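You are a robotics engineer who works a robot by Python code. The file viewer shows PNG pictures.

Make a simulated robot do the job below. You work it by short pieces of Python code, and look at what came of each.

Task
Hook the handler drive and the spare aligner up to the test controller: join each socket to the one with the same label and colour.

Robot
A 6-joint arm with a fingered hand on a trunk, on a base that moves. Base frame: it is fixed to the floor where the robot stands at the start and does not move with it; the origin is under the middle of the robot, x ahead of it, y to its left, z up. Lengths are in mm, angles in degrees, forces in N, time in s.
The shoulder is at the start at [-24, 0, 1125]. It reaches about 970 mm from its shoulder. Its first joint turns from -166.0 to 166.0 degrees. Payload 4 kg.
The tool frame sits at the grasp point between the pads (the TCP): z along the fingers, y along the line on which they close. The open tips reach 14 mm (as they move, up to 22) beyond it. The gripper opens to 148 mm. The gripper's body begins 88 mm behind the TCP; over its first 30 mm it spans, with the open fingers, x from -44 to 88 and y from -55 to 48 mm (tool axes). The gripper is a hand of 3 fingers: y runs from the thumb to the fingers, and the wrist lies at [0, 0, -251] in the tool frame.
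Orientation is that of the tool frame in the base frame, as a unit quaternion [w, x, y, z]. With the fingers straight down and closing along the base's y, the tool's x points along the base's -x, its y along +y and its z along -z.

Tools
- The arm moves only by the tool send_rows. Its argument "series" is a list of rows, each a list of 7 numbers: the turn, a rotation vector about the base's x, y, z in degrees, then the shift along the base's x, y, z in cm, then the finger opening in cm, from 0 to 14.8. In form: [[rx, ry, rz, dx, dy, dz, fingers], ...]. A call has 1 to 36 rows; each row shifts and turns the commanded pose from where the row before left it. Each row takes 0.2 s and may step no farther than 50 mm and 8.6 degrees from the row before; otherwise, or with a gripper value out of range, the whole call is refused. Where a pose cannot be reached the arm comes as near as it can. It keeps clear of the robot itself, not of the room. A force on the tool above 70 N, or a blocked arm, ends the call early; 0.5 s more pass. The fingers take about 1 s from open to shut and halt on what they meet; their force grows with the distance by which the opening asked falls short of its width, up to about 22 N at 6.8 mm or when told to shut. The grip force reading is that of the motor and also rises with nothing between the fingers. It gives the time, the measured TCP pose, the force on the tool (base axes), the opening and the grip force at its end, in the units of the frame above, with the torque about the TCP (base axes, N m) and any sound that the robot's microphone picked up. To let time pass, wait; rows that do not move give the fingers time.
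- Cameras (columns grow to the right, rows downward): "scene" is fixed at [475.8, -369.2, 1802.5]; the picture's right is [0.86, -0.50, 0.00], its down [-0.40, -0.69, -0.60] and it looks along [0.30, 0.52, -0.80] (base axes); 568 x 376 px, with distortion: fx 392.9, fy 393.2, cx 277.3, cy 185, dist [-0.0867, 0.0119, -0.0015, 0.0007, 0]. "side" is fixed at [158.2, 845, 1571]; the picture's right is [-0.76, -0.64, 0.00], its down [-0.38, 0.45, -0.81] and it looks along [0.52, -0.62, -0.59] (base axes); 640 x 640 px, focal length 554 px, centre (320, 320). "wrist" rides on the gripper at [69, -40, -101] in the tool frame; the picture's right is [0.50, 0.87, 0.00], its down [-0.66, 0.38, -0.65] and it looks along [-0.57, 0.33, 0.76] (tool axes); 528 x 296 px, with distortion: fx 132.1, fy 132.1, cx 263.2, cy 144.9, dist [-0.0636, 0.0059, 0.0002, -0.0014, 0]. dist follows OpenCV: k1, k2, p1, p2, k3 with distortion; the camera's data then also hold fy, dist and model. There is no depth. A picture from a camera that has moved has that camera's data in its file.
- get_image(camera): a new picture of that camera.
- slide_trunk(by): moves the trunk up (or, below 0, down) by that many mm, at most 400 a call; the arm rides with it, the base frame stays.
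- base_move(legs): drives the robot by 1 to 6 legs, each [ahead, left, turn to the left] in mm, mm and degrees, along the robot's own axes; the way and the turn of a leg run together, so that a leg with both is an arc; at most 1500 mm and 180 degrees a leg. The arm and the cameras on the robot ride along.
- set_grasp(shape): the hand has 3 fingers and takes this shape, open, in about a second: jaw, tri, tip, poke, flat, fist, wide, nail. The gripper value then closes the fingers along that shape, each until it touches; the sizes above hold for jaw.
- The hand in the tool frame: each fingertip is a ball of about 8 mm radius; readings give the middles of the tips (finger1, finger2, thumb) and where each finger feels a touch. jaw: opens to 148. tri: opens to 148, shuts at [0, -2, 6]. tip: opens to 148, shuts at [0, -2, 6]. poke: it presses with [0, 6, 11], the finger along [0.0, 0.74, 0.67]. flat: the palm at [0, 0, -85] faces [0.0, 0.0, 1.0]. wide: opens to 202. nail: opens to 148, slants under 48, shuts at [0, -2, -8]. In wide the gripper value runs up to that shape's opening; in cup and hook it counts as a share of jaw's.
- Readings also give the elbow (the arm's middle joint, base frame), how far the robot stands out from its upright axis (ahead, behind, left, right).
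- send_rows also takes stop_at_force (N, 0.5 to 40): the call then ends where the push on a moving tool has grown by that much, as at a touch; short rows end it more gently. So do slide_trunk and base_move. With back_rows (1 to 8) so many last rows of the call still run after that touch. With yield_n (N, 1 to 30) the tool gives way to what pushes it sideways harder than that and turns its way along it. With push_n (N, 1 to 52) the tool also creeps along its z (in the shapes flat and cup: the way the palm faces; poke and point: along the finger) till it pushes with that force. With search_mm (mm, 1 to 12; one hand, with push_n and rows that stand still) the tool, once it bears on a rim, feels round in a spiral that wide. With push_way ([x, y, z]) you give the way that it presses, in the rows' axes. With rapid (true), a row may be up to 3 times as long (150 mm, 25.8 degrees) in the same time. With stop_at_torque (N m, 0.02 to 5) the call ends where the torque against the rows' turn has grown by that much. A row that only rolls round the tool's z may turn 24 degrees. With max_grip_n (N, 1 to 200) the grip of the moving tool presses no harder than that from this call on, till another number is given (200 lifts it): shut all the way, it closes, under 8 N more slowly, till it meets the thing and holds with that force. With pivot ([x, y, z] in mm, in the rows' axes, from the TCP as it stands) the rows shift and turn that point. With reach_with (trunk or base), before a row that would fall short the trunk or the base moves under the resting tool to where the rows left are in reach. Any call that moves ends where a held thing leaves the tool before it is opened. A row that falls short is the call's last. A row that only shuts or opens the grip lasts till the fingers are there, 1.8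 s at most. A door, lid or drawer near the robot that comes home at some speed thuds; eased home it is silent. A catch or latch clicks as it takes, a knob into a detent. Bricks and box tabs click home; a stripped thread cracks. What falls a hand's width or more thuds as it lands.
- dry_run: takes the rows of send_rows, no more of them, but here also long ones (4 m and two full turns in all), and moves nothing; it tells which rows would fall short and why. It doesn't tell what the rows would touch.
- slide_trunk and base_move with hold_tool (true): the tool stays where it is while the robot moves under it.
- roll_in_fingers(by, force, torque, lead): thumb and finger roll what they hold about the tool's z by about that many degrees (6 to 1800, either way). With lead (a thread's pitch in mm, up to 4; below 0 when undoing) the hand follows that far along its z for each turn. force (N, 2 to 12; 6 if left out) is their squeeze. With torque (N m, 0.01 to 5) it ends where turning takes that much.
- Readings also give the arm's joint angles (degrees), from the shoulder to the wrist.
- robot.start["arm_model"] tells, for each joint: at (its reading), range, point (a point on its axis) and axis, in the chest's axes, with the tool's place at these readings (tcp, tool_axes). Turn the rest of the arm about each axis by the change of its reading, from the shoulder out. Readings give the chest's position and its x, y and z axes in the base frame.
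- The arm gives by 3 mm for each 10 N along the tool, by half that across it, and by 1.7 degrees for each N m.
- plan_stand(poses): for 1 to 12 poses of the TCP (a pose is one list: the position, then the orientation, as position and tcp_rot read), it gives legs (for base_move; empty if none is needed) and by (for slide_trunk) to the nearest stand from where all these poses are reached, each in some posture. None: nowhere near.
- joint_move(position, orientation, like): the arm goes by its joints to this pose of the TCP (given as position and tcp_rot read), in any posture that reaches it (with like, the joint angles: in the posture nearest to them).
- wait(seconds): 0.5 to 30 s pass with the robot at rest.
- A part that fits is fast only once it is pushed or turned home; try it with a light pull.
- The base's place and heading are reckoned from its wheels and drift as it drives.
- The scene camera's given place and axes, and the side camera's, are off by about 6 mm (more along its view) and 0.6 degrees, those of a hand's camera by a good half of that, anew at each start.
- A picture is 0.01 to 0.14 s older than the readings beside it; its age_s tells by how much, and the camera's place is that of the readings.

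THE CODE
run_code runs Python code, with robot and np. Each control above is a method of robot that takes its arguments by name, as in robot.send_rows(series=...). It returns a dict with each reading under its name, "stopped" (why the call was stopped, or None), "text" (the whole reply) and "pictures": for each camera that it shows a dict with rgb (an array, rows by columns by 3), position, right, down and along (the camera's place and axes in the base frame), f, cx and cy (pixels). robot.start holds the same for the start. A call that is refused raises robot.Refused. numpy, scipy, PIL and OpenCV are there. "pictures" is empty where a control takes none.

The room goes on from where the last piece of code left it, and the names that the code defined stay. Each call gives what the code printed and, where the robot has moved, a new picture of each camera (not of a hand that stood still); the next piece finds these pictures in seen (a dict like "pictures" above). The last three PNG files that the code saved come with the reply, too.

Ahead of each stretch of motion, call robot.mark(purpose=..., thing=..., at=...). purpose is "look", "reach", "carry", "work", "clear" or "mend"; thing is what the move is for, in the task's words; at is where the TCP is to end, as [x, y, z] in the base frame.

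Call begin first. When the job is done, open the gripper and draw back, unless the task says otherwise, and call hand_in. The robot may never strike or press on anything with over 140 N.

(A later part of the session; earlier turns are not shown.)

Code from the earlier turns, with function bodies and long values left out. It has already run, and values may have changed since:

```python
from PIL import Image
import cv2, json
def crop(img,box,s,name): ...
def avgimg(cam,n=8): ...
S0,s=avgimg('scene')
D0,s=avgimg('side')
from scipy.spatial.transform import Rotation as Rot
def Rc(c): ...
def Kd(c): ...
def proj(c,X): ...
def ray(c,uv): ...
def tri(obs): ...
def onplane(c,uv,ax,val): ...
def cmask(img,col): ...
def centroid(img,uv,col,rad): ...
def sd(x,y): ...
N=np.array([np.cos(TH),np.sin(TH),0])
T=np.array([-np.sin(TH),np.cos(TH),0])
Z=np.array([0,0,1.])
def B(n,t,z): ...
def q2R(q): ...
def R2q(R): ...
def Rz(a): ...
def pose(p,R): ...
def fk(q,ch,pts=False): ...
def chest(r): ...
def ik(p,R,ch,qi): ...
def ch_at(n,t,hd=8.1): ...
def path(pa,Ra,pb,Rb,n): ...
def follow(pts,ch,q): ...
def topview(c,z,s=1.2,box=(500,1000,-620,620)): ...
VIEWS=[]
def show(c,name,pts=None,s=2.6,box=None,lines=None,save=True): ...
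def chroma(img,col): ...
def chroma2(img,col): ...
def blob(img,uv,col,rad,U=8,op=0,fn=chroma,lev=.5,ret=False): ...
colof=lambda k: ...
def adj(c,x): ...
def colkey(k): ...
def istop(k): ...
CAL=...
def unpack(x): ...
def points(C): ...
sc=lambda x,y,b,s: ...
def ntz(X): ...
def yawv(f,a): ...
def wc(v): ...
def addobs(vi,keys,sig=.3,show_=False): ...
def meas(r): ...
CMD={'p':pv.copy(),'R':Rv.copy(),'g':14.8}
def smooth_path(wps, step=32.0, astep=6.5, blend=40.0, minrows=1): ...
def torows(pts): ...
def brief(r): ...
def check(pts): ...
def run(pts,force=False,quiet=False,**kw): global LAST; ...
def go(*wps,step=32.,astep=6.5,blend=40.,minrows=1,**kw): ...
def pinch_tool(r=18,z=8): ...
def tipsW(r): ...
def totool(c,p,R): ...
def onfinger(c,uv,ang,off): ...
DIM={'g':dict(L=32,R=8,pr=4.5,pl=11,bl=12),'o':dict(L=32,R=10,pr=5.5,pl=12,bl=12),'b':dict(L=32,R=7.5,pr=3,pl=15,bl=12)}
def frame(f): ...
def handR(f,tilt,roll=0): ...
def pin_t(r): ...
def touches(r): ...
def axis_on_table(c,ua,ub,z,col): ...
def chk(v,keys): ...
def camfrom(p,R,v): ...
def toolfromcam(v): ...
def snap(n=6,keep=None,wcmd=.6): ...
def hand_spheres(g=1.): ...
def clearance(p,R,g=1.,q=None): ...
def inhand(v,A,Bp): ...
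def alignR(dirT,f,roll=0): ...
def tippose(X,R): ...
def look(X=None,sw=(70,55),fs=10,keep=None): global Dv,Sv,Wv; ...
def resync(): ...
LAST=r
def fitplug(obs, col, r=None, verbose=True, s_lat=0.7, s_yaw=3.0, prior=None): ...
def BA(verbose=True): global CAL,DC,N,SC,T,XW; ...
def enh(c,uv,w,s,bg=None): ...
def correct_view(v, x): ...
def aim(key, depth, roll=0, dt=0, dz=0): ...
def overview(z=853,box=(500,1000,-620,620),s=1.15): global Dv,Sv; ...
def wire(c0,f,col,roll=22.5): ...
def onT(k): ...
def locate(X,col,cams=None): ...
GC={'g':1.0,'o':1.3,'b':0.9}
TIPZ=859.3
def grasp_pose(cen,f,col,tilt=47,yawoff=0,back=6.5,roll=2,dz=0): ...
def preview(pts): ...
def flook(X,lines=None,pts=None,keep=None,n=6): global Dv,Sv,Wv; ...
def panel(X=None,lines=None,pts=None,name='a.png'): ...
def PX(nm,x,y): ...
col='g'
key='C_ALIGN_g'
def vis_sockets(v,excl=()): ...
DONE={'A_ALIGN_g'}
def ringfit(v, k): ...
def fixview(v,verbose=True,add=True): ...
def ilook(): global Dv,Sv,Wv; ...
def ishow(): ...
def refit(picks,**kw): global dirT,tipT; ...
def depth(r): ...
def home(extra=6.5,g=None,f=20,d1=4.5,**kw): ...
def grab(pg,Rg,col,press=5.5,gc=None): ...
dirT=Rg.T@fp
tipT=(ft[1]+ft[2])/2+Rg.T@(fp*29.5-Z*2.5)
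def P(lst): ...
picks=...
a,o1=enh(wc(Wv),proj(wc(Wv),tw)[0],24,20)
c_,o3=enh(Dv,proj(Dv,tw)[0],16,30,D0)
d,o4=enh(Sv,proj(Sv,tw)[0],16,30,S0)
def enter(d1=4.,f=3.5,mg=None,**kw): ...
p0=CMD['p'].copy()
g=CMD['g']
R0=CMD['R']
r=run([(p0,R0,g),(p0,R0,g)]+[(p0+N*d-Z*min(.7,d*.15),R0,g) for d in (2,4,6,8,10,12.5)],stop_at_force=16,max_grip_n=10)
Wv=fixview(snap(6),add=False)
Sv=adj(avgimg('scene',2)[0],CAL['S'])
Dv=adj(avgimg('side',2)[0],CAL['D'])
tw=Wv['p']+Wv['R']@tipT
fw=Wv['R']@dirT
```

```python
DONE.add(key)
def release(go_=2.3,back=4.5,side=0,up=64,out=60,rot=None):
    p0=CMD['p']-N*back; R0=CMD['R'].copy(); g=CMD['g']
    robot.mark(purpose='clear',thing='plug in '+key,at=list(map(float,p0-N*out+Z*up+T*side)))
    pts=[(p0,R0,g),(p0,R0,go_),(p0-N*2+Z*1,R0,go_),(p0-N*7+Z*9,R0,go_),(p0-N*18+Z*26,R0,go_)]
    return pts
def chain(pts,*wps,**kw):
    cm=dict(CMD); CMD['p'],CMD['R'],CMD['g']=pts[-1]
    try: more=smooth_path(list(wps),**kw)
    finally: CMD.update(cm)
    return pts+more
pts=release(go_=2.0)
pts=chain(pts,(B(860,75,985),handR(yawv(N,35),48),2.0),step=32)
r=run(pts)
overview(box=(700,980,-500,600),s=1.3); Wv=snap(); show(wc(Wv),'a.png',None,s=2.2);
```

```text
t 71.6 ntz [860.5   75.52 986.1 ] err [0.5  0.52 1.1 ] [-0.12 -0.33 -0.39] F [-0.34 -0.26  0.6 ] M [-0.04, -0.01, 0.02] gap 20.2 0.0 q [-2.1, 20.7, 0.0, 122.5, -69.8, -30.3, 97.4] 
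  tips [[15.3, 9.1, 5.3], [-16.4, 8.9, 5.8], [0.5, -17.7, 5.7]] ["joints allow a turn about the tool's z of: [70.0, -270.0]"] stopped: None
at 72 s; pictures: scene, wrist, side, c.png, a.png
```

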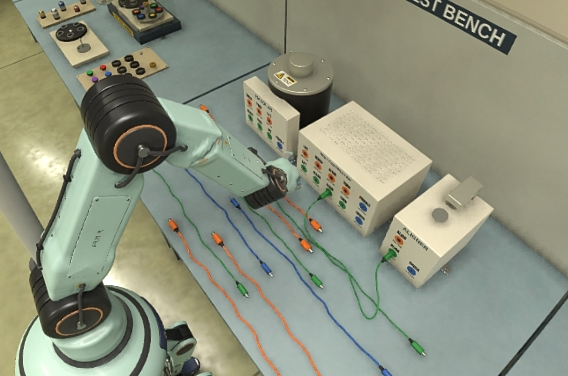

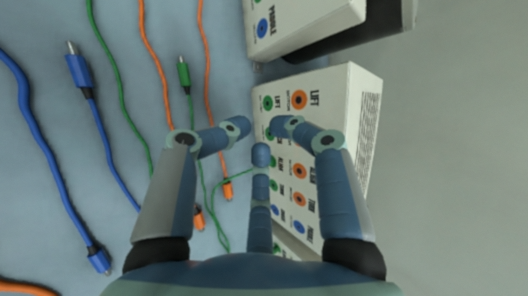

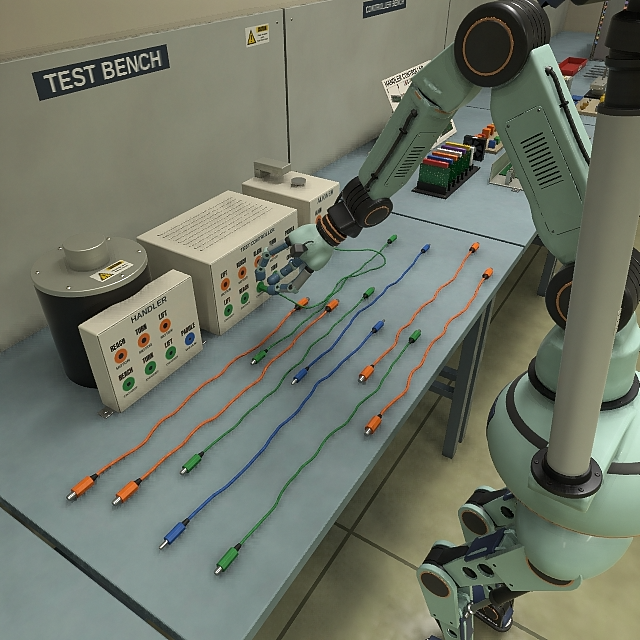

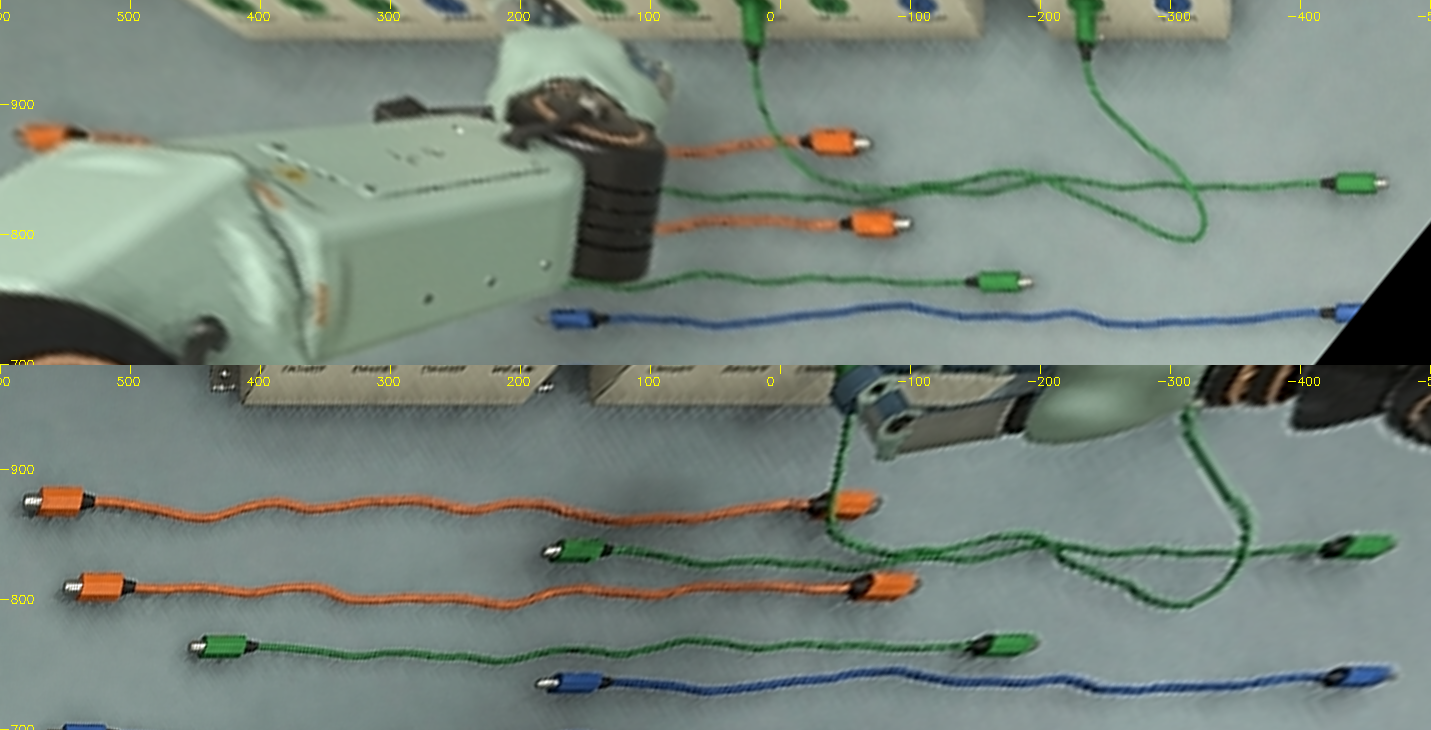

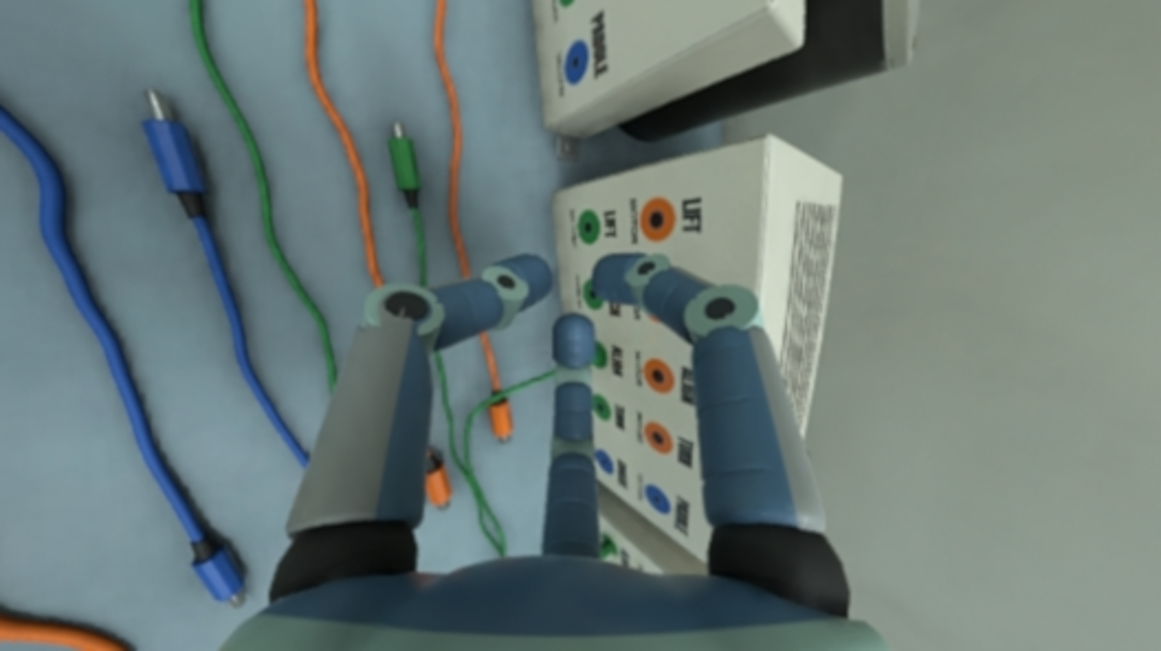

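```python
cen=onT('g2L'); print(ntz(cen)); fp=T.copy(); col='g'
def tp(pt,f,tilt,g,h,roll=1.5):
    # pose with the middle of the two lower tips over pt, h above the height where they touch the bench
    R=handR(f,tilt,roll); q=np.array([pt[0],pt[1],TIPZ+h]); return (q-R@pin_t(8+5*g),R,g)
pp=cen-fp*6
robot.mark(purpose='reach',thing='second green lead, left plug',at=list(map(float,tp(pp,fp,54,1.4,0)[0])))
pts=smooth_path([tp(pp,fp,43,2.0,20)],step=32,astep=7)
pts+=[tp(pp-fp*a,fp,tl,g,h) for a,tl,g,h in [(1,43,2.0,11),(2,43,2.0,4),(3,43,2.0,0),(6,43,3.3,-.3),(10,43,4.8,-.3),(14,43,6.3,-.3),(14,43,6.3,0),(10,47,4.8,4),(6,51,3.4,7),(3,54,2.6,8),(3,54,2.6,8)]]
r=run(preview(pts),max_grip_n=5)
flook(cen,lines=wire(cen,fp,col)); Image.fromarray(topview(Dv,853,s=3,box=(740,920,20,300))).save('c.png')
```

```text
[835.57 158.21 855.9 ]
rows 22 ok True dq 7 qmin [  -5.   22.   91. -125.  -63.   98.] qmax [ -1.  49. 121. -73. -31. 107.] box (45.1, 'C', 4) end ((45.3, 'C', 4), (7.9, 9)) table (-1.2, 9)
t 76.5 ntz [836.53 152.07 880.6 ] err [0.65 1.54 1.28] [-0.12 -0.19  0.16] F [-0.68  0.19 -0.3 ] M [0.04, -0.01, -0.01] gap 29.2 3.7 q [-1.3, 48.7, 0.0, 91.7, -116.5, -63.2, 97.8] 
  tips [[19.7, 12.1, 6.3], [-19.1, 11.9, 6.5], [0.1, -21.9, 5.7]] ["joints allow a turn about the tool's z of: [70.0, -270.0]"] stopped: None
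at 76 s; pictures: scene, wrist, side, a.png, c.png
```

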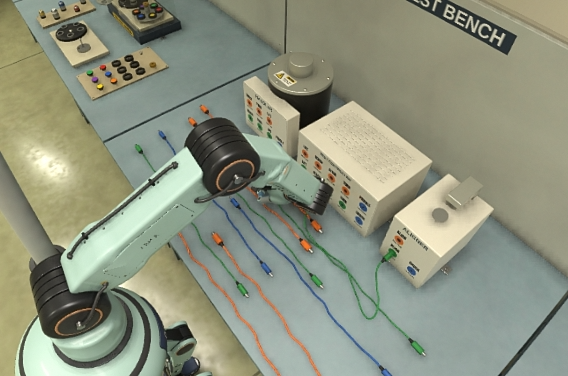

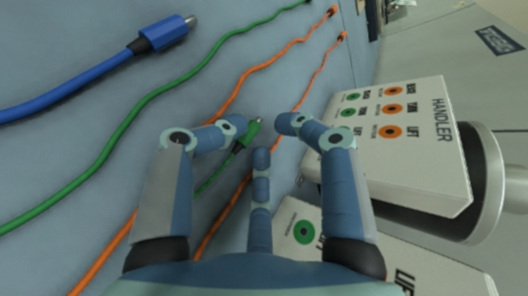

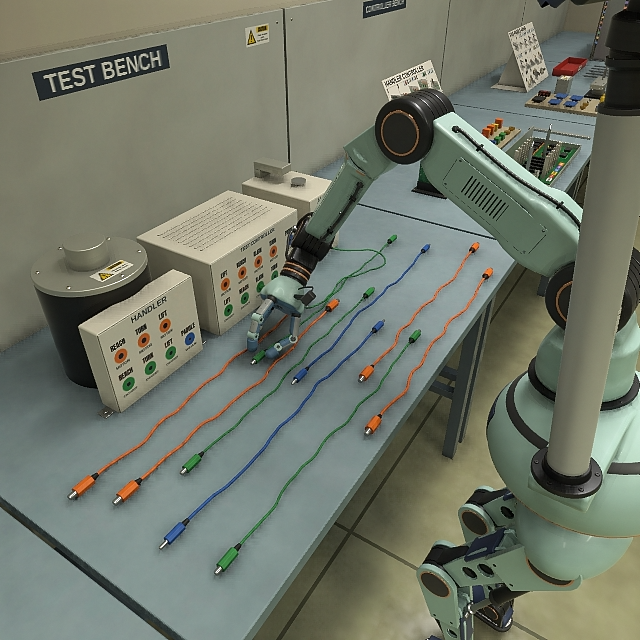

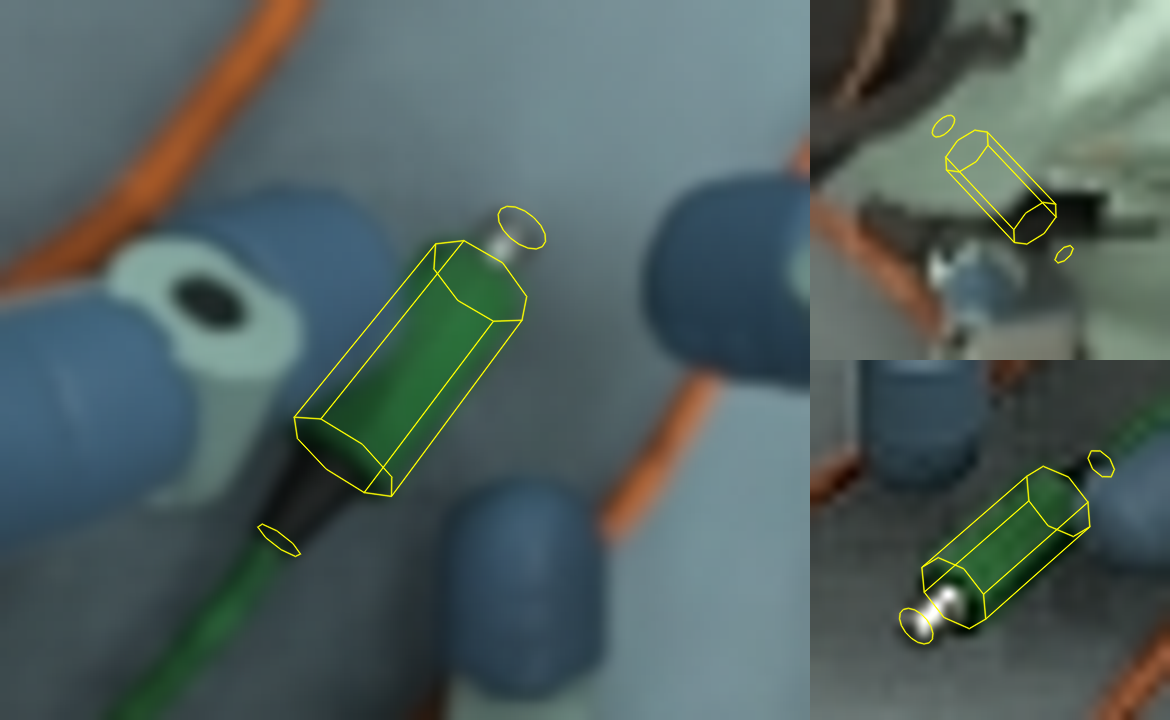

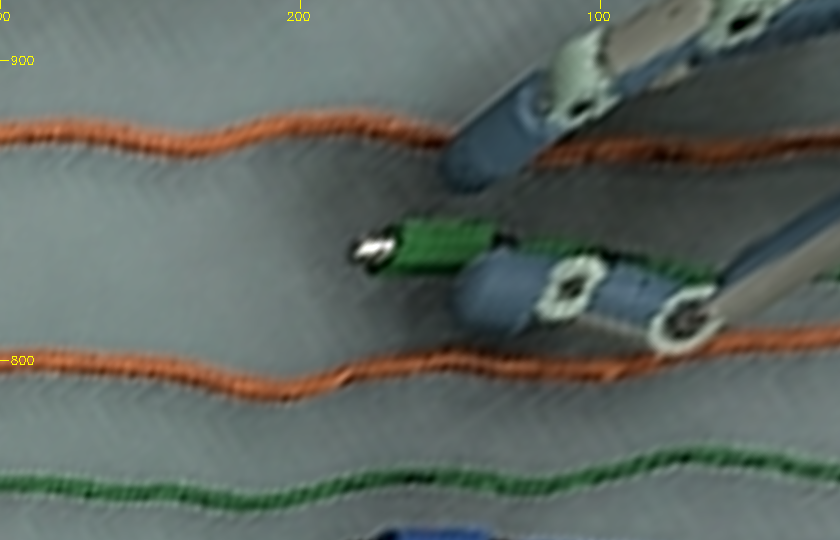

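```python
def grab(pg,Rg,col,press=7.5,gc=None,mg=7,go_=None):
    go_,gc=go_ or CMD['g'],gc or GC[col]
    h=CMD['p']-pg; n=np.linalg.norm(h); rv=Rot.from_matrix(CMD['R']@Rg.T).as_rotvec()
    ss=(.62,.28,.06) if n>12 else (.5,.1)
    pts=[(pg+h*s,Rot.from_rotvec(rv*s).as_matrix()@Rg,go_) for s in ss]+[(pg-Z*1.8,Rg,go_),(pg-Z*3.6,Rg,gc),(pg-Z*5.2,Rg,gc),(pg-Z*(press-.8),Rg,gc),(pg-Z*press,Rg,gc),(pg-Z*press,Rg,gc)]
    r=run(pts,max_grip_n=mg); ft=np.array(r['fingertips']); print('tips',ntz(tipsW(r)).ravel(),'pinch dist',np.linalg.norm(ft[1]-ft[2]).round(1)); return r
pg,Rg=grasp_pose(cen,fp,'g',tilt=52,back=5.5,roll=1.5)
r=grab(pg,Rg,col,go_=2.3); flook(cen,lines=wire(cen,fp,col))
```

```text
t 78.2 ntz [835.78 154.69 866.8 ] err [-0.04  2.18  3.63] [0.37 0.2  0.22] F [-3.14 -0.08  8.  ] M [0.05, 0.14, 0.01] gap 13.9 6.6 q [-1.9, 49.7, 0.0, 91.5, -117.0, -61.6, 97.9] 
  tips [[5.7, 4.3, 2.0], [-10.9, 8.4, 6.6], [-0.6, -12.9, 4.8]] ['touch: [[3.2, 3.9, 10.1], [-9.0, 3.8, 6.3], [-2.7, -11.2, 9.6]]', "joints allow a turn about the tool's z of: [70.0, -270.0]"] stopped: None
tips [836.75 160.61 871.17 848.25 156.78 858.26 824.67 154.2  858.67] pinch dist 23.7
at 78 s; pictures: scene, wrist, side, a.png
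```

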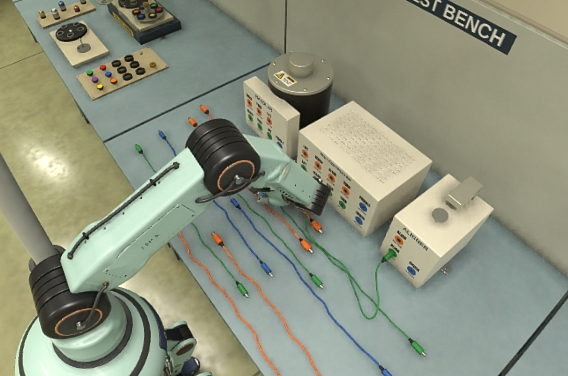

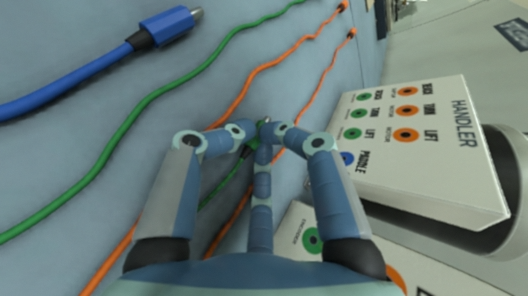

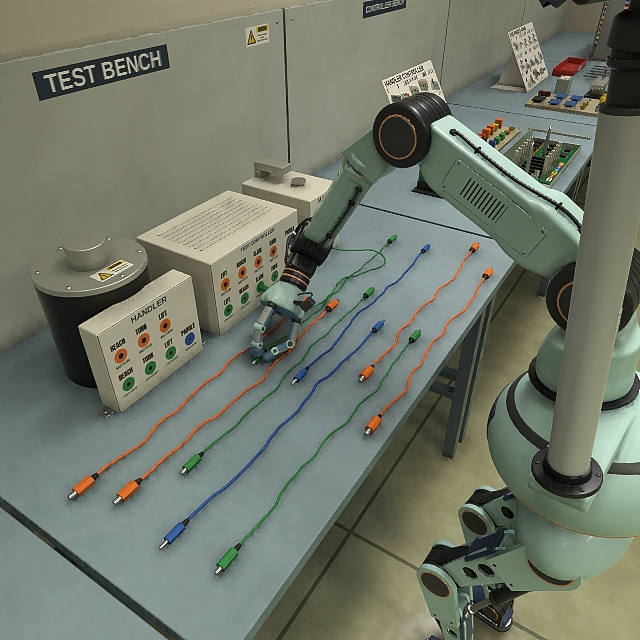

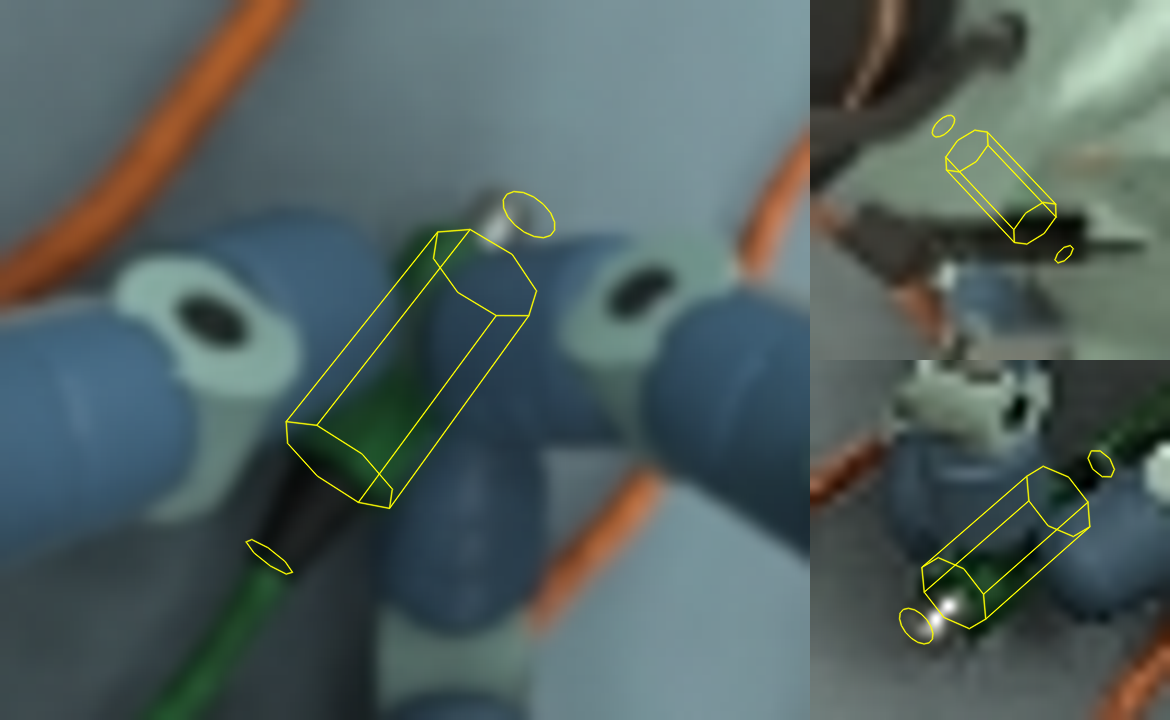

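```python
key='H_REACH_g'
robot.mark(purpose='carry',thing='second green lead, left plug',at=list(map(float,XW[key]-N*20)))
def liftpts(f,h=(4,10,19,30),a=(0,0,3,10)):
    p0=CMD['p'].copy(); return [(p0+Z*z+f*x,CMD['R'],CMD['g']) for z,x in zip(h,a)]
dirT=Rg.T@fp; ft=np.array(LAST['fingertips']); tipT=(ft[1]+ft[2])/2+Rg.T@(fp*30-Z*3)
r=run(liftpts(fp,(4,10,19,28,32),(0,0,5,14,20)))
flook(None)
```

```text
t 79.6 ntz [835.48 175.11 894.7 ] err [-0.34  2.6  -0.47] [ 0.2  -0.04  0.01] F [-0.17  0.22 -0.1 ] M [0.02, 0.04, 0.02] gap 11.8 6.5 q [-4.0, 45.8, 0.0, 93.2, -116.7, -61.0, 100.7] 
  tips [[3.8, 3.2, 1.9], [-11.8, 7.2, 5.7], [0.1, -14.1, 5.5]] ['touch: [-, [-10.1, 3.2, 6.4], [-2.6, -9.0, 6.1]]', "joints allow a turn about the tool's z of: [70.0, -270.0]"] stopped: None
at 80 s; pictures: scene, wrist, side, a.png
```

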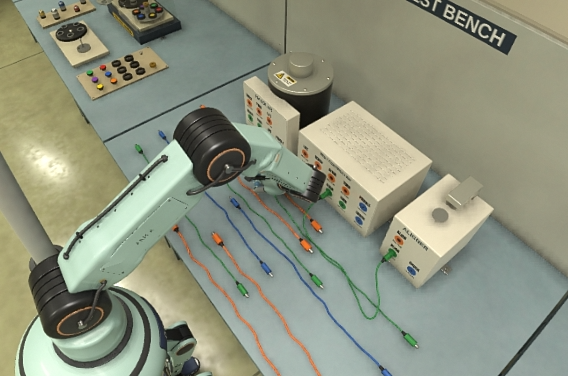

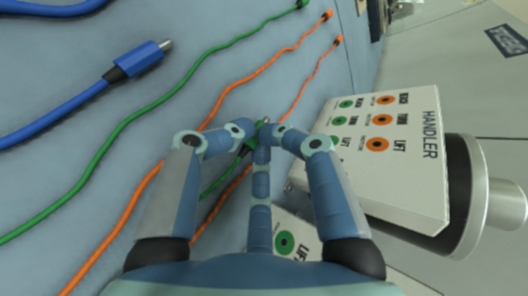

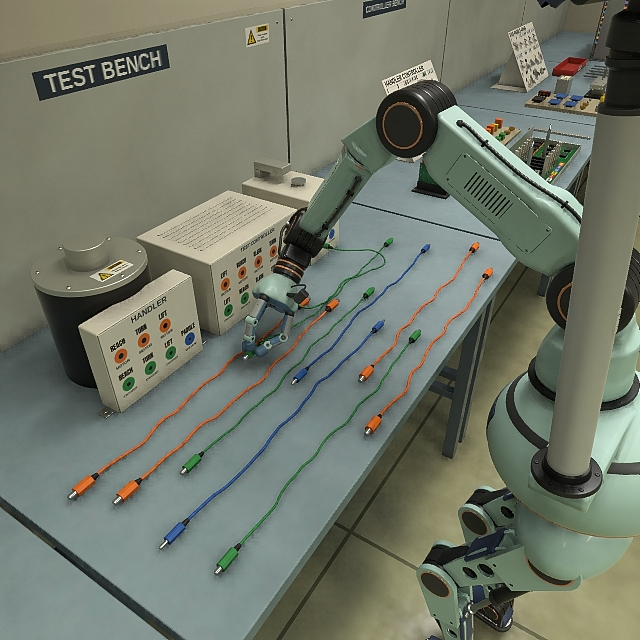

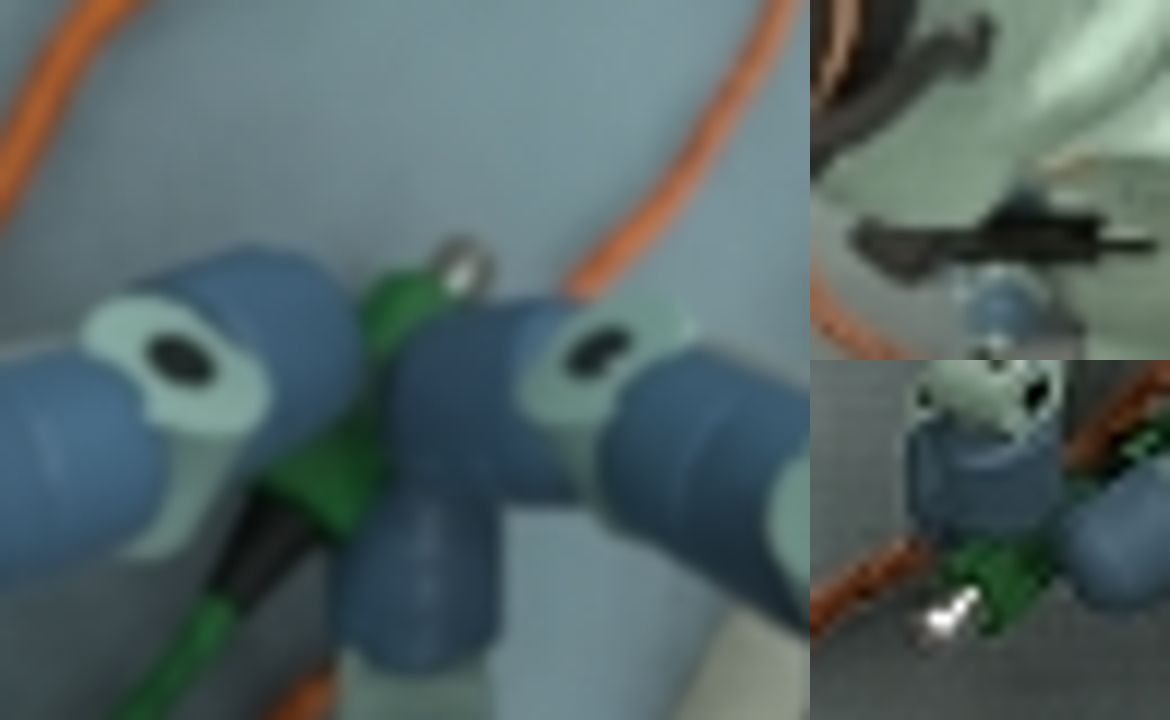

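```python
refit(P([('W',50.5,222,600,.4),('W',38.5,292,505,.6),('W',0,466,260,.4),('D',0,940,628,.6)]))
def pitchv(f,a): f=np.array(f,float); return f*np.cos(np.radians(a))+Z*np.sin(np.radians(a))
g=CMD['g']
R1=alignR(dirT,pitchv(T,10)); R2=alignR(dirT,pitchv(T,22))
pts=preview(smooth_path([(B(835,330,960),R1,g),(B(830,440,1060),R2,g)],step=26))
print(check(smooth_path([(B(835,330,960),R1,g),(B(830,520,1140),R2,g)],step=26))[1][-1])
```

```text
tip [ 6.43  2.95 31.18] tilt 55.3 yaw -0.2 pinch behind tip 28.9 lat 0.5 up 3.2 res [ 0.4 -0.1 -0.6  0.6  0.2 -0.  -0.4  0.3  0.7  0.7 -0. ] 
 world tip [835.19 202.2  881.88] dir [-0.01  1.   -0.06]
tip-socket [-117.13 -180.14  -15.06]
rows 16 ok True dq 2 qmin [ -27.   41.   90. -116.  -65.   99.] qmax [ -4.  46.  94. -86. -61. 103.] box (47.1, 'C', 4) end ((68.6, 'H', 11), (183.3, 0)) table (29.9, 9)
[-34.66  38.72  80.13 -88.38 -58.03 116.57]
at 80 s; pictures: none, as the robot has not moved
```

```python
r=run(pts)
def ov(box=(700,980,-500,600),s=1.3,z=853):
    global Sv,Dv
    Sv=adj(avgimg('scene',2)[0],CAL['S']); Dv=adj(avgimg('side',2)[0],CAL['D'])
    Image.fromarray(np.vstack([topview(Sv,z,s,box),topview(Dv,z,s,box)])).save('c.png')
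ov()
```

```text
t 83.3 ntz [ 831.01  441.96 1061.3 ] err [1.01 1.96 1.3 ] [0.   0.04 0.11] F [0.08 0.59 0.7 ] M [0.01, 0.0, 0.0] gap 13.9 6.9 q [-26.9, 41.8, 0.0, 88.7, -86.7, -65.0, 103.7] 
  tips [[4.0, 3.0, 0.9], [-11.7, 7.3, 5.8], [0.2, -15.4, 6.8]] ['touch: [-, [-10.2, 1.9, 6.7], [-3.1, -10.3, 4.6]]', "joints allow a turn about the tool's z of: [70.0, -270.0]"] stopped: None
at 83 s; pictures: scene, wrist, side, c.png
```

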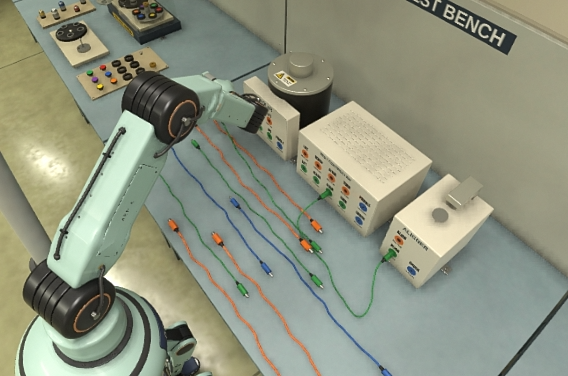

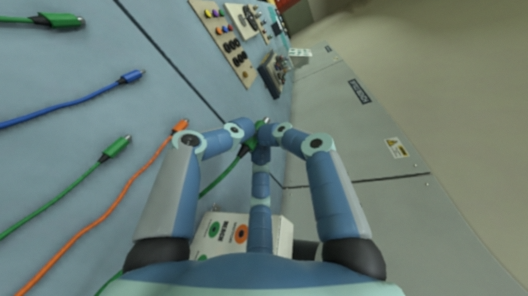

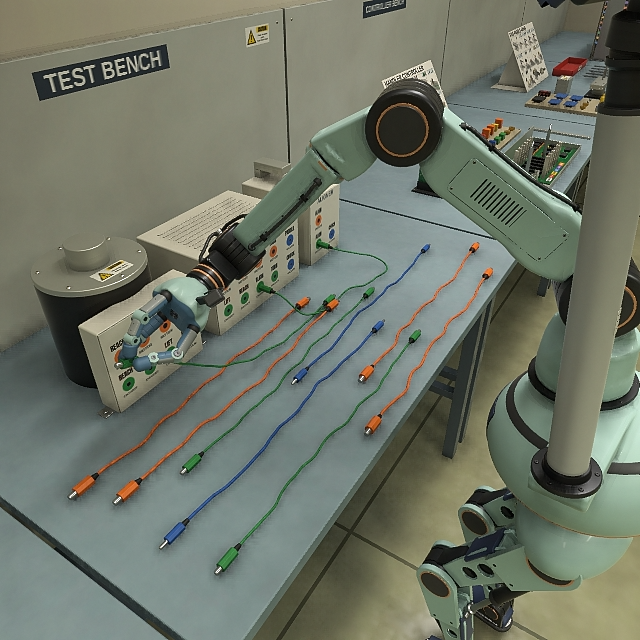

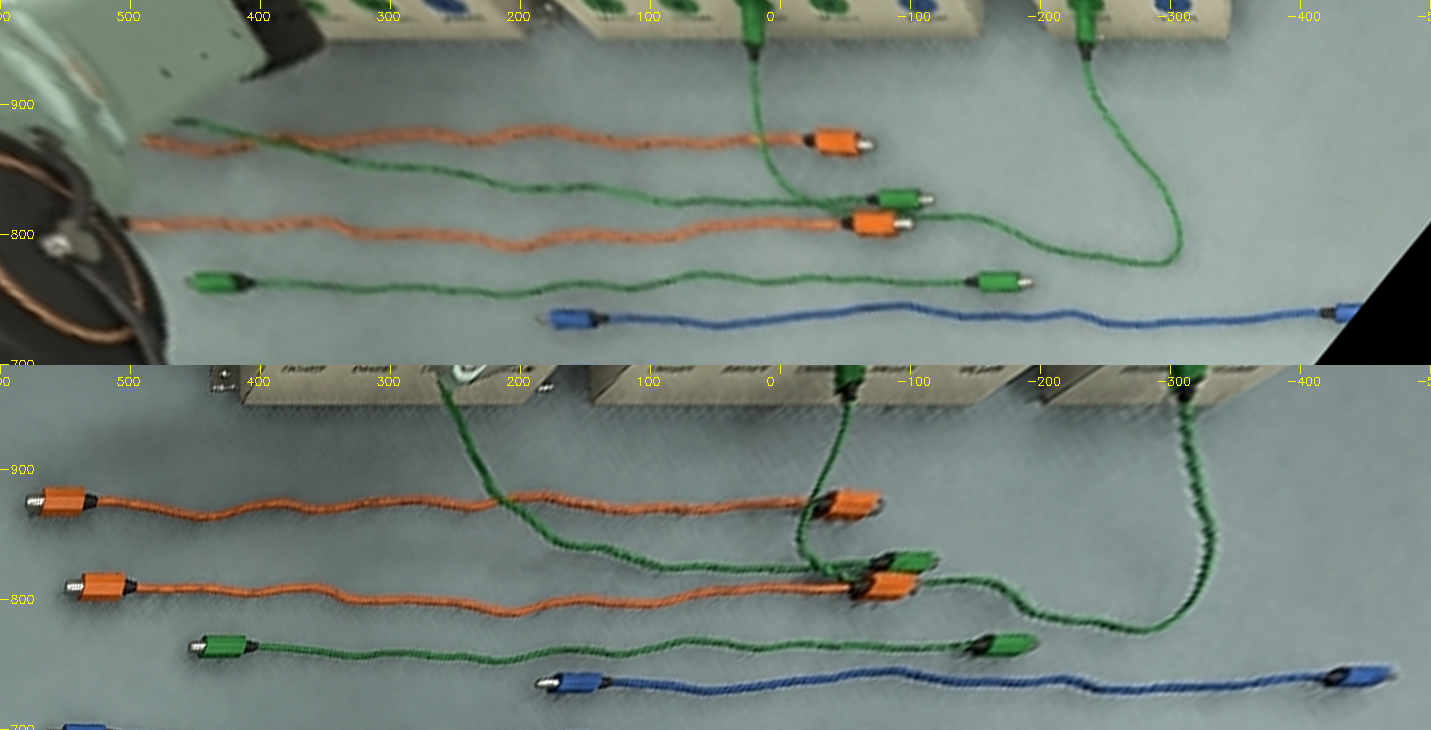

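```python
R3=alignR(dirT,pitchv(T,30))
r=run(preview(smooth_path([(B(838,555,1200),R3,g)],step=24)))
ov()
```

```text
rows 10 ok True dq 2 qmin [-37.  40.  73. -86. -65. 104.] qmax [-27.  41.  89. -83. -60. 119.] box (69.4, 'H', 11) end ((135.0, 'Hc', 4), (305.3, 4)) table (188.2, 0)
t 85.8 ntz [ 838.38  556.7  1201.  ] err [0.38 1.7  1.  ] [-0.08 -0.16 -0.06] F [-0.37  0.25 -0.1 ] M [-0.02, 0.01, 0.03] gap 13.4 6.4 q [-37.2, 40.4, 0.0, 72.3, -83.0, -59.4, 119.3] 
  tips [[4.0, 3.0, 0.9], [-12.5, 7.0, 6.0], [0.3, -13.9, 5.7]] ['touch: [-, [-10.6, 1.9, 6.1], [-3.0, -9.6, 6.2]]', "joints allow a turn about the tool's z of: [50.0, -290.0]"] stopped: None
at 86 s; pictures: scene, wrist, side, c.png
```

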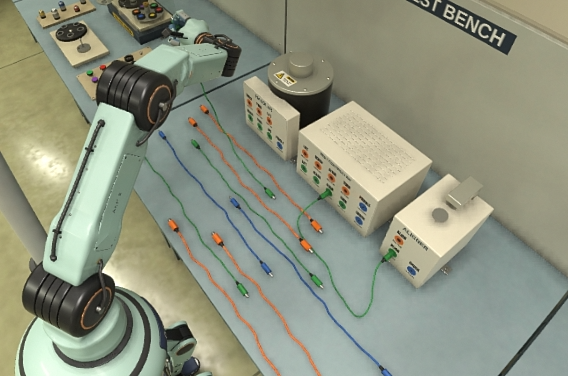

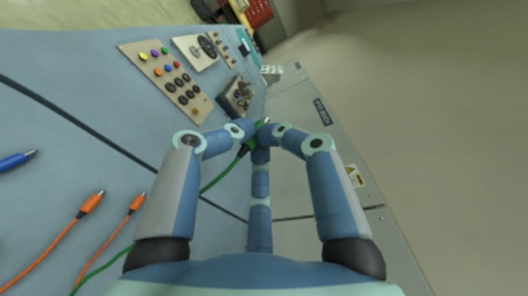

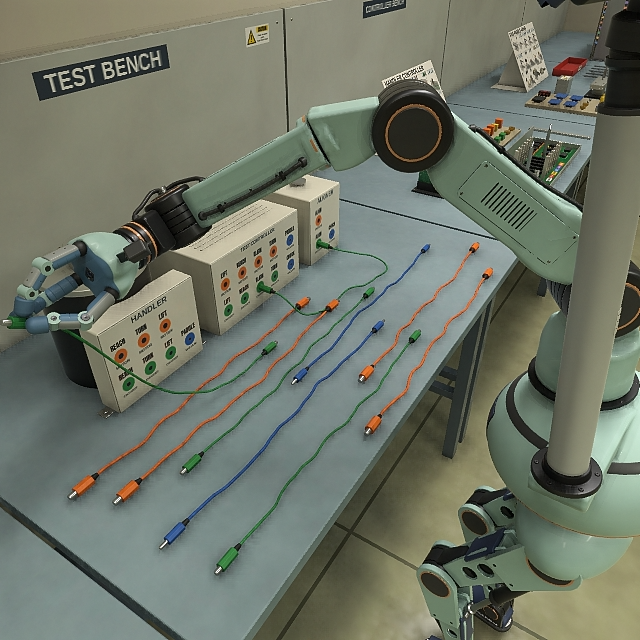

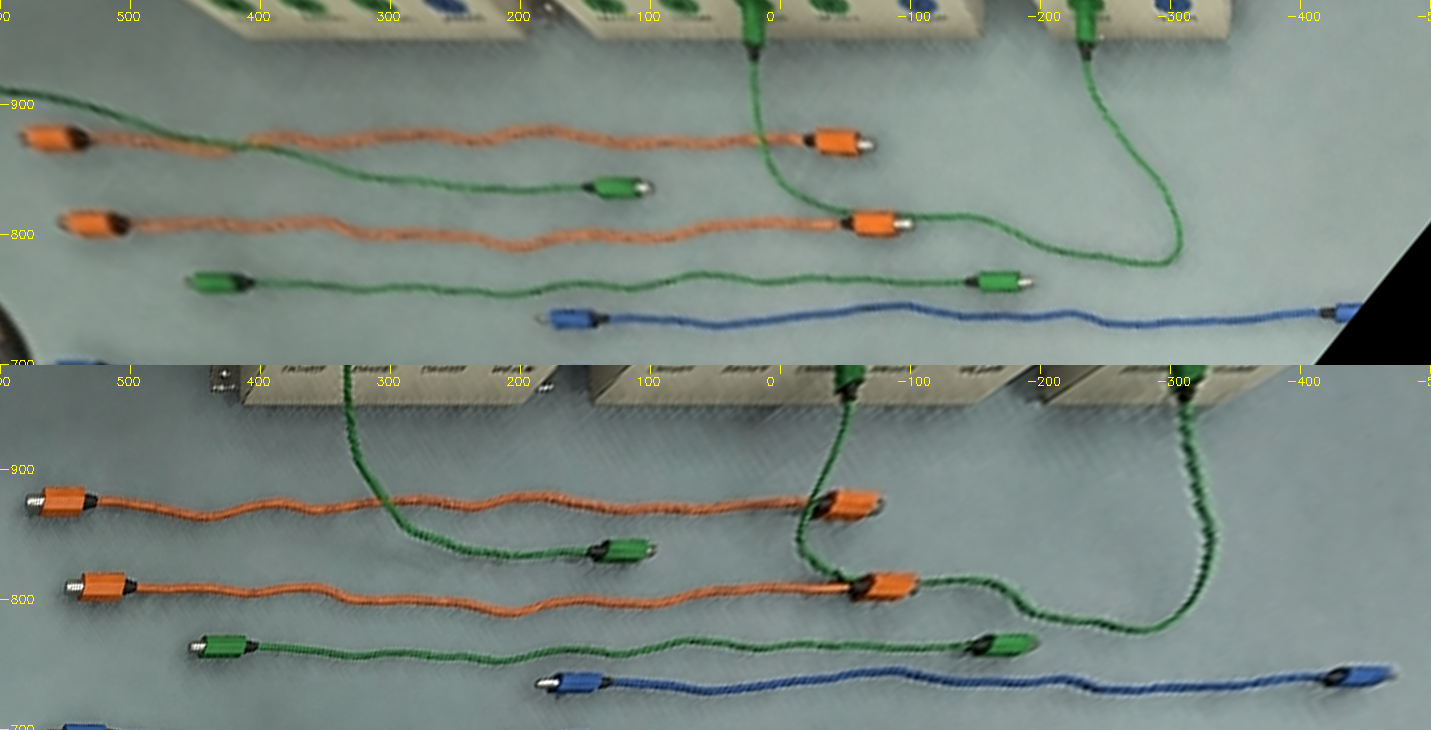

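```python
key='H_TURN_g'; robot.mark(purpose='carry',thing='green TURN lead, handler end',at=list(map(float,XW[key]-N*20)))
Ri=alignR(dirT,N)
pts=preview(smooth_path([(B(850,490,1050),alignR(dirT,pitchv(yawv(N,60),12)),g),(B(868,400,940),alignR(dirT,yawv(N,18)),g),(tippose(XW[key]-N*32+T*8+Z*4,Ri),Ri,g),(tippose(XW[key]-N*14,Ri),Ri,g)],step=28,astep=6))
r=run(pts); ilook()
```

```text
rows 21 ok True dq 12 qmin [-48.  34.  75. -82. -58.  24.] qmax [-37.  45. 107.  61. -28. 118.] box (20.2, 'H', 5) end ((20.2, 'H', 5), (41.2, 9)) table (41.2, 9)
t 91.0 ntz [909.08 332.45 912.5 ] err [0.4  2.6  3.58] [-0.08  0.21  0.2 ] F [-0.43  0.56  0.4 ] M [0.01, 0.01, 0.03] gap 13.5 7.2 q [-45.5, 45.4, 0.0, 98.8, 62.5, -39.0, 23.1] 
  tips [[4.0, 3.0, 0.9], [-12.0, 7.3, 6.2], [0.3, -13.9, 5.7]] ['touch: [-, [-10.0, 2.2, 6.0], [-3.3, -10.3, 6.4]]', "joints allow a turn about the tool's z of: [150.0, -190.0]"] stopped: None
H_REACH_o [-1.49 -0.12] 13.3 34; H_TURN_o [-0.91 -0.09] 13.3 48; H_LIFT_o [-0.41 -0.34] 13.6 27; H_REACH_g [-1.56  0.67] 13.2 48; H_TURN_g [-1.21  0.74] 13.5 30; 
 true-cmd [-0.62  2.29  1.23] rot [ 0.03 -0.02 -0.01] rms 0.49
tip-socket [-14.64   2.32   1.18] dir [ 1.  0. -0.]
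at 91 s; pictures: scene, wrist, side, a.png, b.png
```

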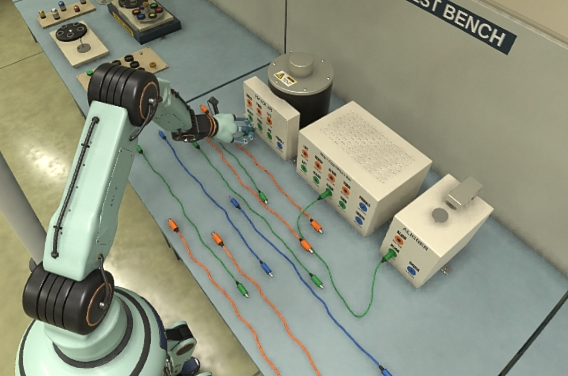

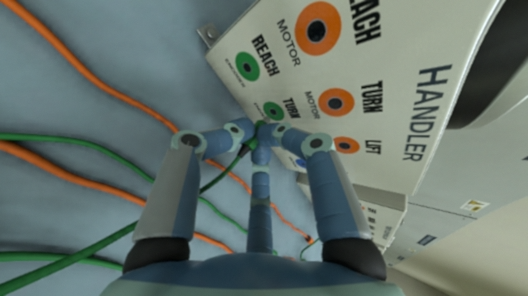

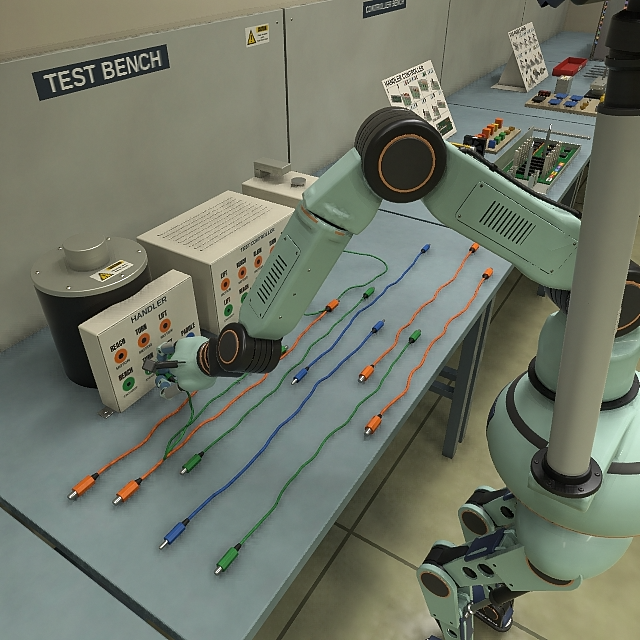

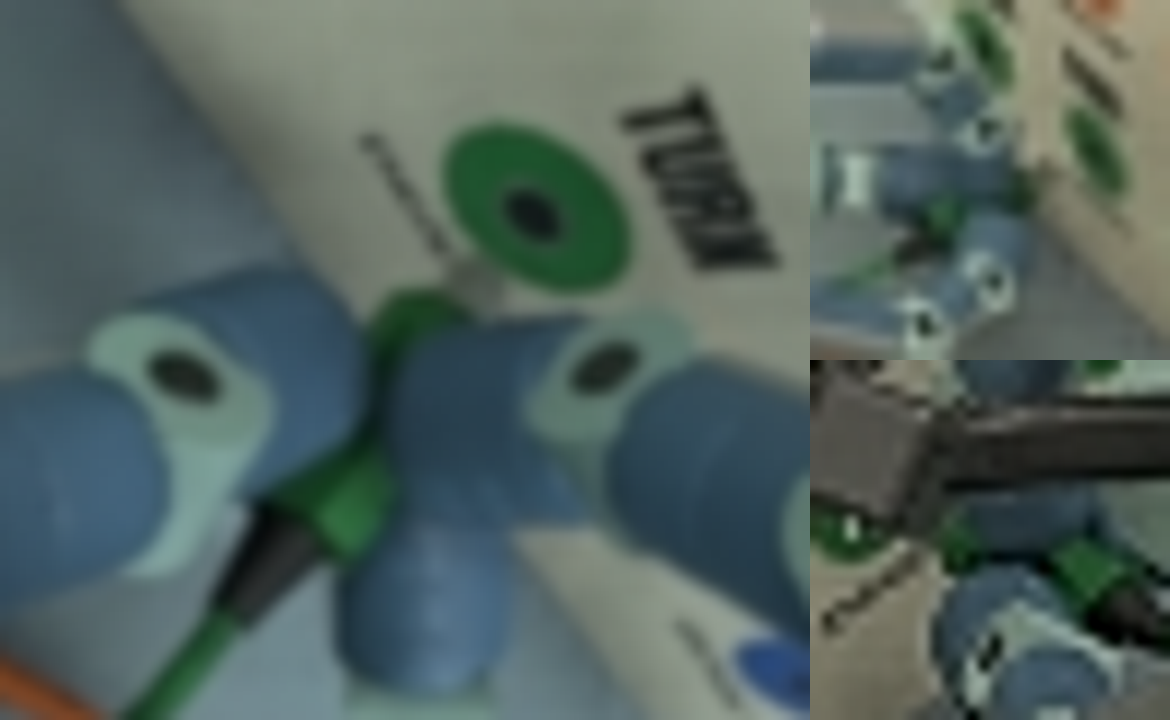

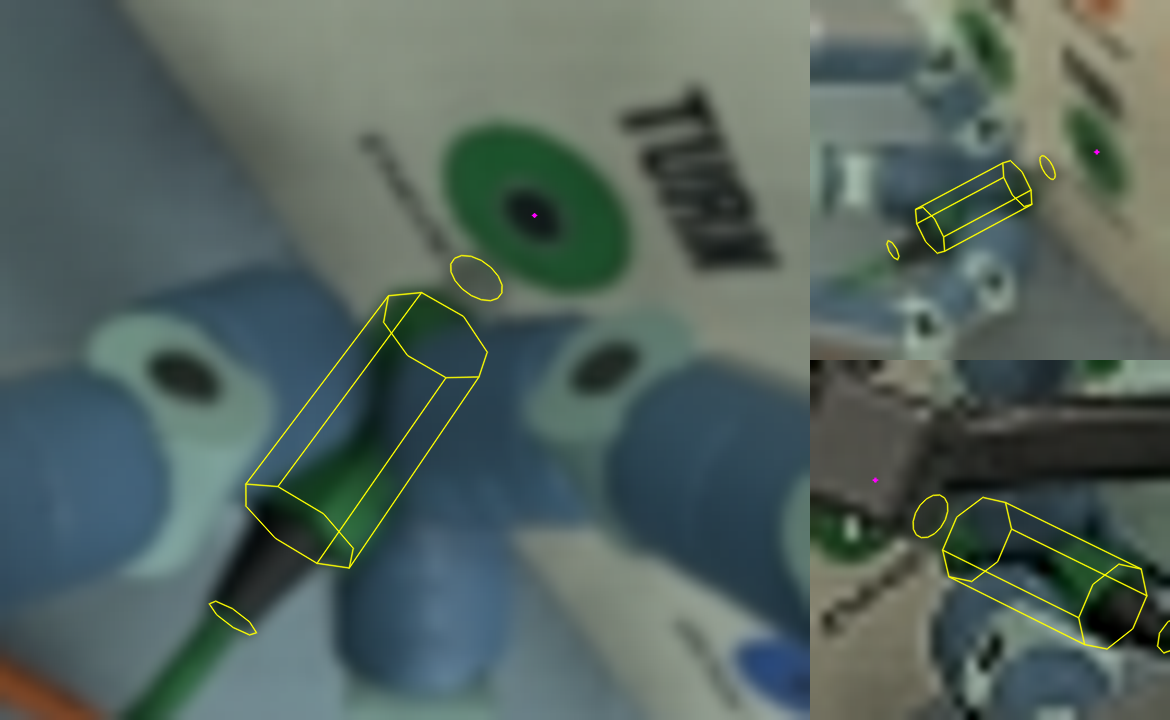

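```python
picks=P([('W',50.5,228,617,.4),('W',38.5,297,520,.6),('W',0,478,283,.4),('S',0,1047,176,.4),('S',50.5,895,256,.5),('D',38.5,1118,602,.8)])
def reba():
    global Wv,Sv,Dv
    D=BA(); Wv=correct_view(VIEWS[-1],CAL['V'][-1]); Sv=adj(dict(S0,rgb=Sv['rgb']),CAL['S']); Dv=adj(dict(D0,rgb=Dv['rgb']),CAL['D'])
def truecmd():
    CMD['p'],CMD['R']=Wv['p'].copy(),Wv['R'].copy(); Wv['pc'],Wv['Rcmd']=CMD['p'].copy(),CMD['R'].copy()
reba(); refit(picks); truecmd()
def home(mg=10,L=None,f=17,dn=.7):
    p0=CMD['p'].copy(); g=CMD['g']; R0=CMD['R']; L=L or DIM[col]['pl']+2.5
    r=run([(p0,R0,g)]+[(p0+N*d-Z*min(dn,d*.15),R0,g) for d in np.linspace(0,L,int(np.ceil(L/2.2))+1)[1:]],stop_at_force=f,max_grip_n=mg)
    if r['stopped']:
        p,R=meas(r); CMD['p']=CMD['p']+N*((p-CMD['p'])@N)
    print('depth',depth(r)); return r
def seated():
    global Wv,Sv,Dv
    Wv=fixview(snap(6),add=False,verbose=False); Sv=adj(avgimg('scene',2)[0],CAL['S']); Dv=adj(avgimg('side',2)[0],CAL['D'])
    panel(XW[key]-N*12,lines=wire(XW[key]-N*DIM[col]['L']/2,N,col),pts=[XW[key]])
def insert(mg0=None,mg=10,fmax=2.8,**kw):
    r=enter(mg=mg0,**kw)
    if not r['stopped'] and -np.array(r['contact_force'])@N<fmax: r=home(mg)
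    seated(); return r
r=insert()
```

```text
W [ 2.13 -1.32  9.21 -0.23  0.1   0.05] +- [0.45 0.45 0.76 0.1  0.08 0.08]
g [  7.55 952.31 952.33 952.27 897.16 962.05 851.29] +- [0.08 0.55 0.51 0.55 0.72 0.69 0.72]
t [-242.76 -307.15   -0.01  109.86   54.91  -54.86 -119.66  278.5   226.48  382.14  330.25] +- 1.3124304601127468
{'S': 0.1, 'D': 0.15, 0: 0.07, 1: 0.19, 2: 0.15, 3: 0.17, 4: 0.19, 5: 0.05, 6: 0.08, 7: 0.17, 8: 0.12, 9: 0.11, 'fix': 0.81, 'tool': 1.02} V [-0.18  0.06 -0.76  0.01  0.   -0.01]
tip [ 5.59  3.74 31.53] tilt 54.8 yaw 0.8 pinch behind tip 28.6 lat 0.0 up 3.8 res [ 0.3 -0.4 -0.2  1.1 -0.2  0.1  0.8 -1.1 -0.1 -0.5 -0.4  0.7  0.   0.9  0.1] 
 world tip [938.04 331.51 897.59] dir [ 1.   -0.02  0.01]
tip-socket [-14.27   1.26   0.43]
t 93.0 ntz [924.23 329.6  910.8 ] err [-2.45 -0.69  0.93] [-0.25  0.28 -0.12] F [-0.89  0.92  0.  ] M [0.02, 0.0, 0.01] gap 13.8 6.8 q [-43.8, 46.0, 0.0, 96.4, 62.5, -36.4, 20.8] 
  tips [[4.0, 3.0, 0.9], [-12.0, 7.3, 6.2], [0.3, -13.9, 5.7]] ['touch: [-, [-9.4, 2.6, 6.5], [-3.3, -9.6, 6.2]]', "joints allow a turn about the tool's z of: [150.0, -190.0]", "stopped in row 7: the force on the tool changed by as much as was asked; the commanded pose now lies on the row's line, as far along as the tool got"] stopped: stopped in row 7: the force on the tool changed by as much as was asked; the commanded pose now lies on the row's line, as far along as the tool got
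entered? [ 1.48 -0.8   0.77] F [-0.89  0.92  0.  ] grip 6.8 13.8 [[4.0, 3.0, 0.9], [-12.0, 7.3, 6.2], [0.3, -13.9, 5.7]]

 true-cmd [ 0.16 -1.29 -0.66] rot [ 0.01 -0.07  0.04] rms 0.74
at 93 s; pictures: scene, wrist, side, a.png
```

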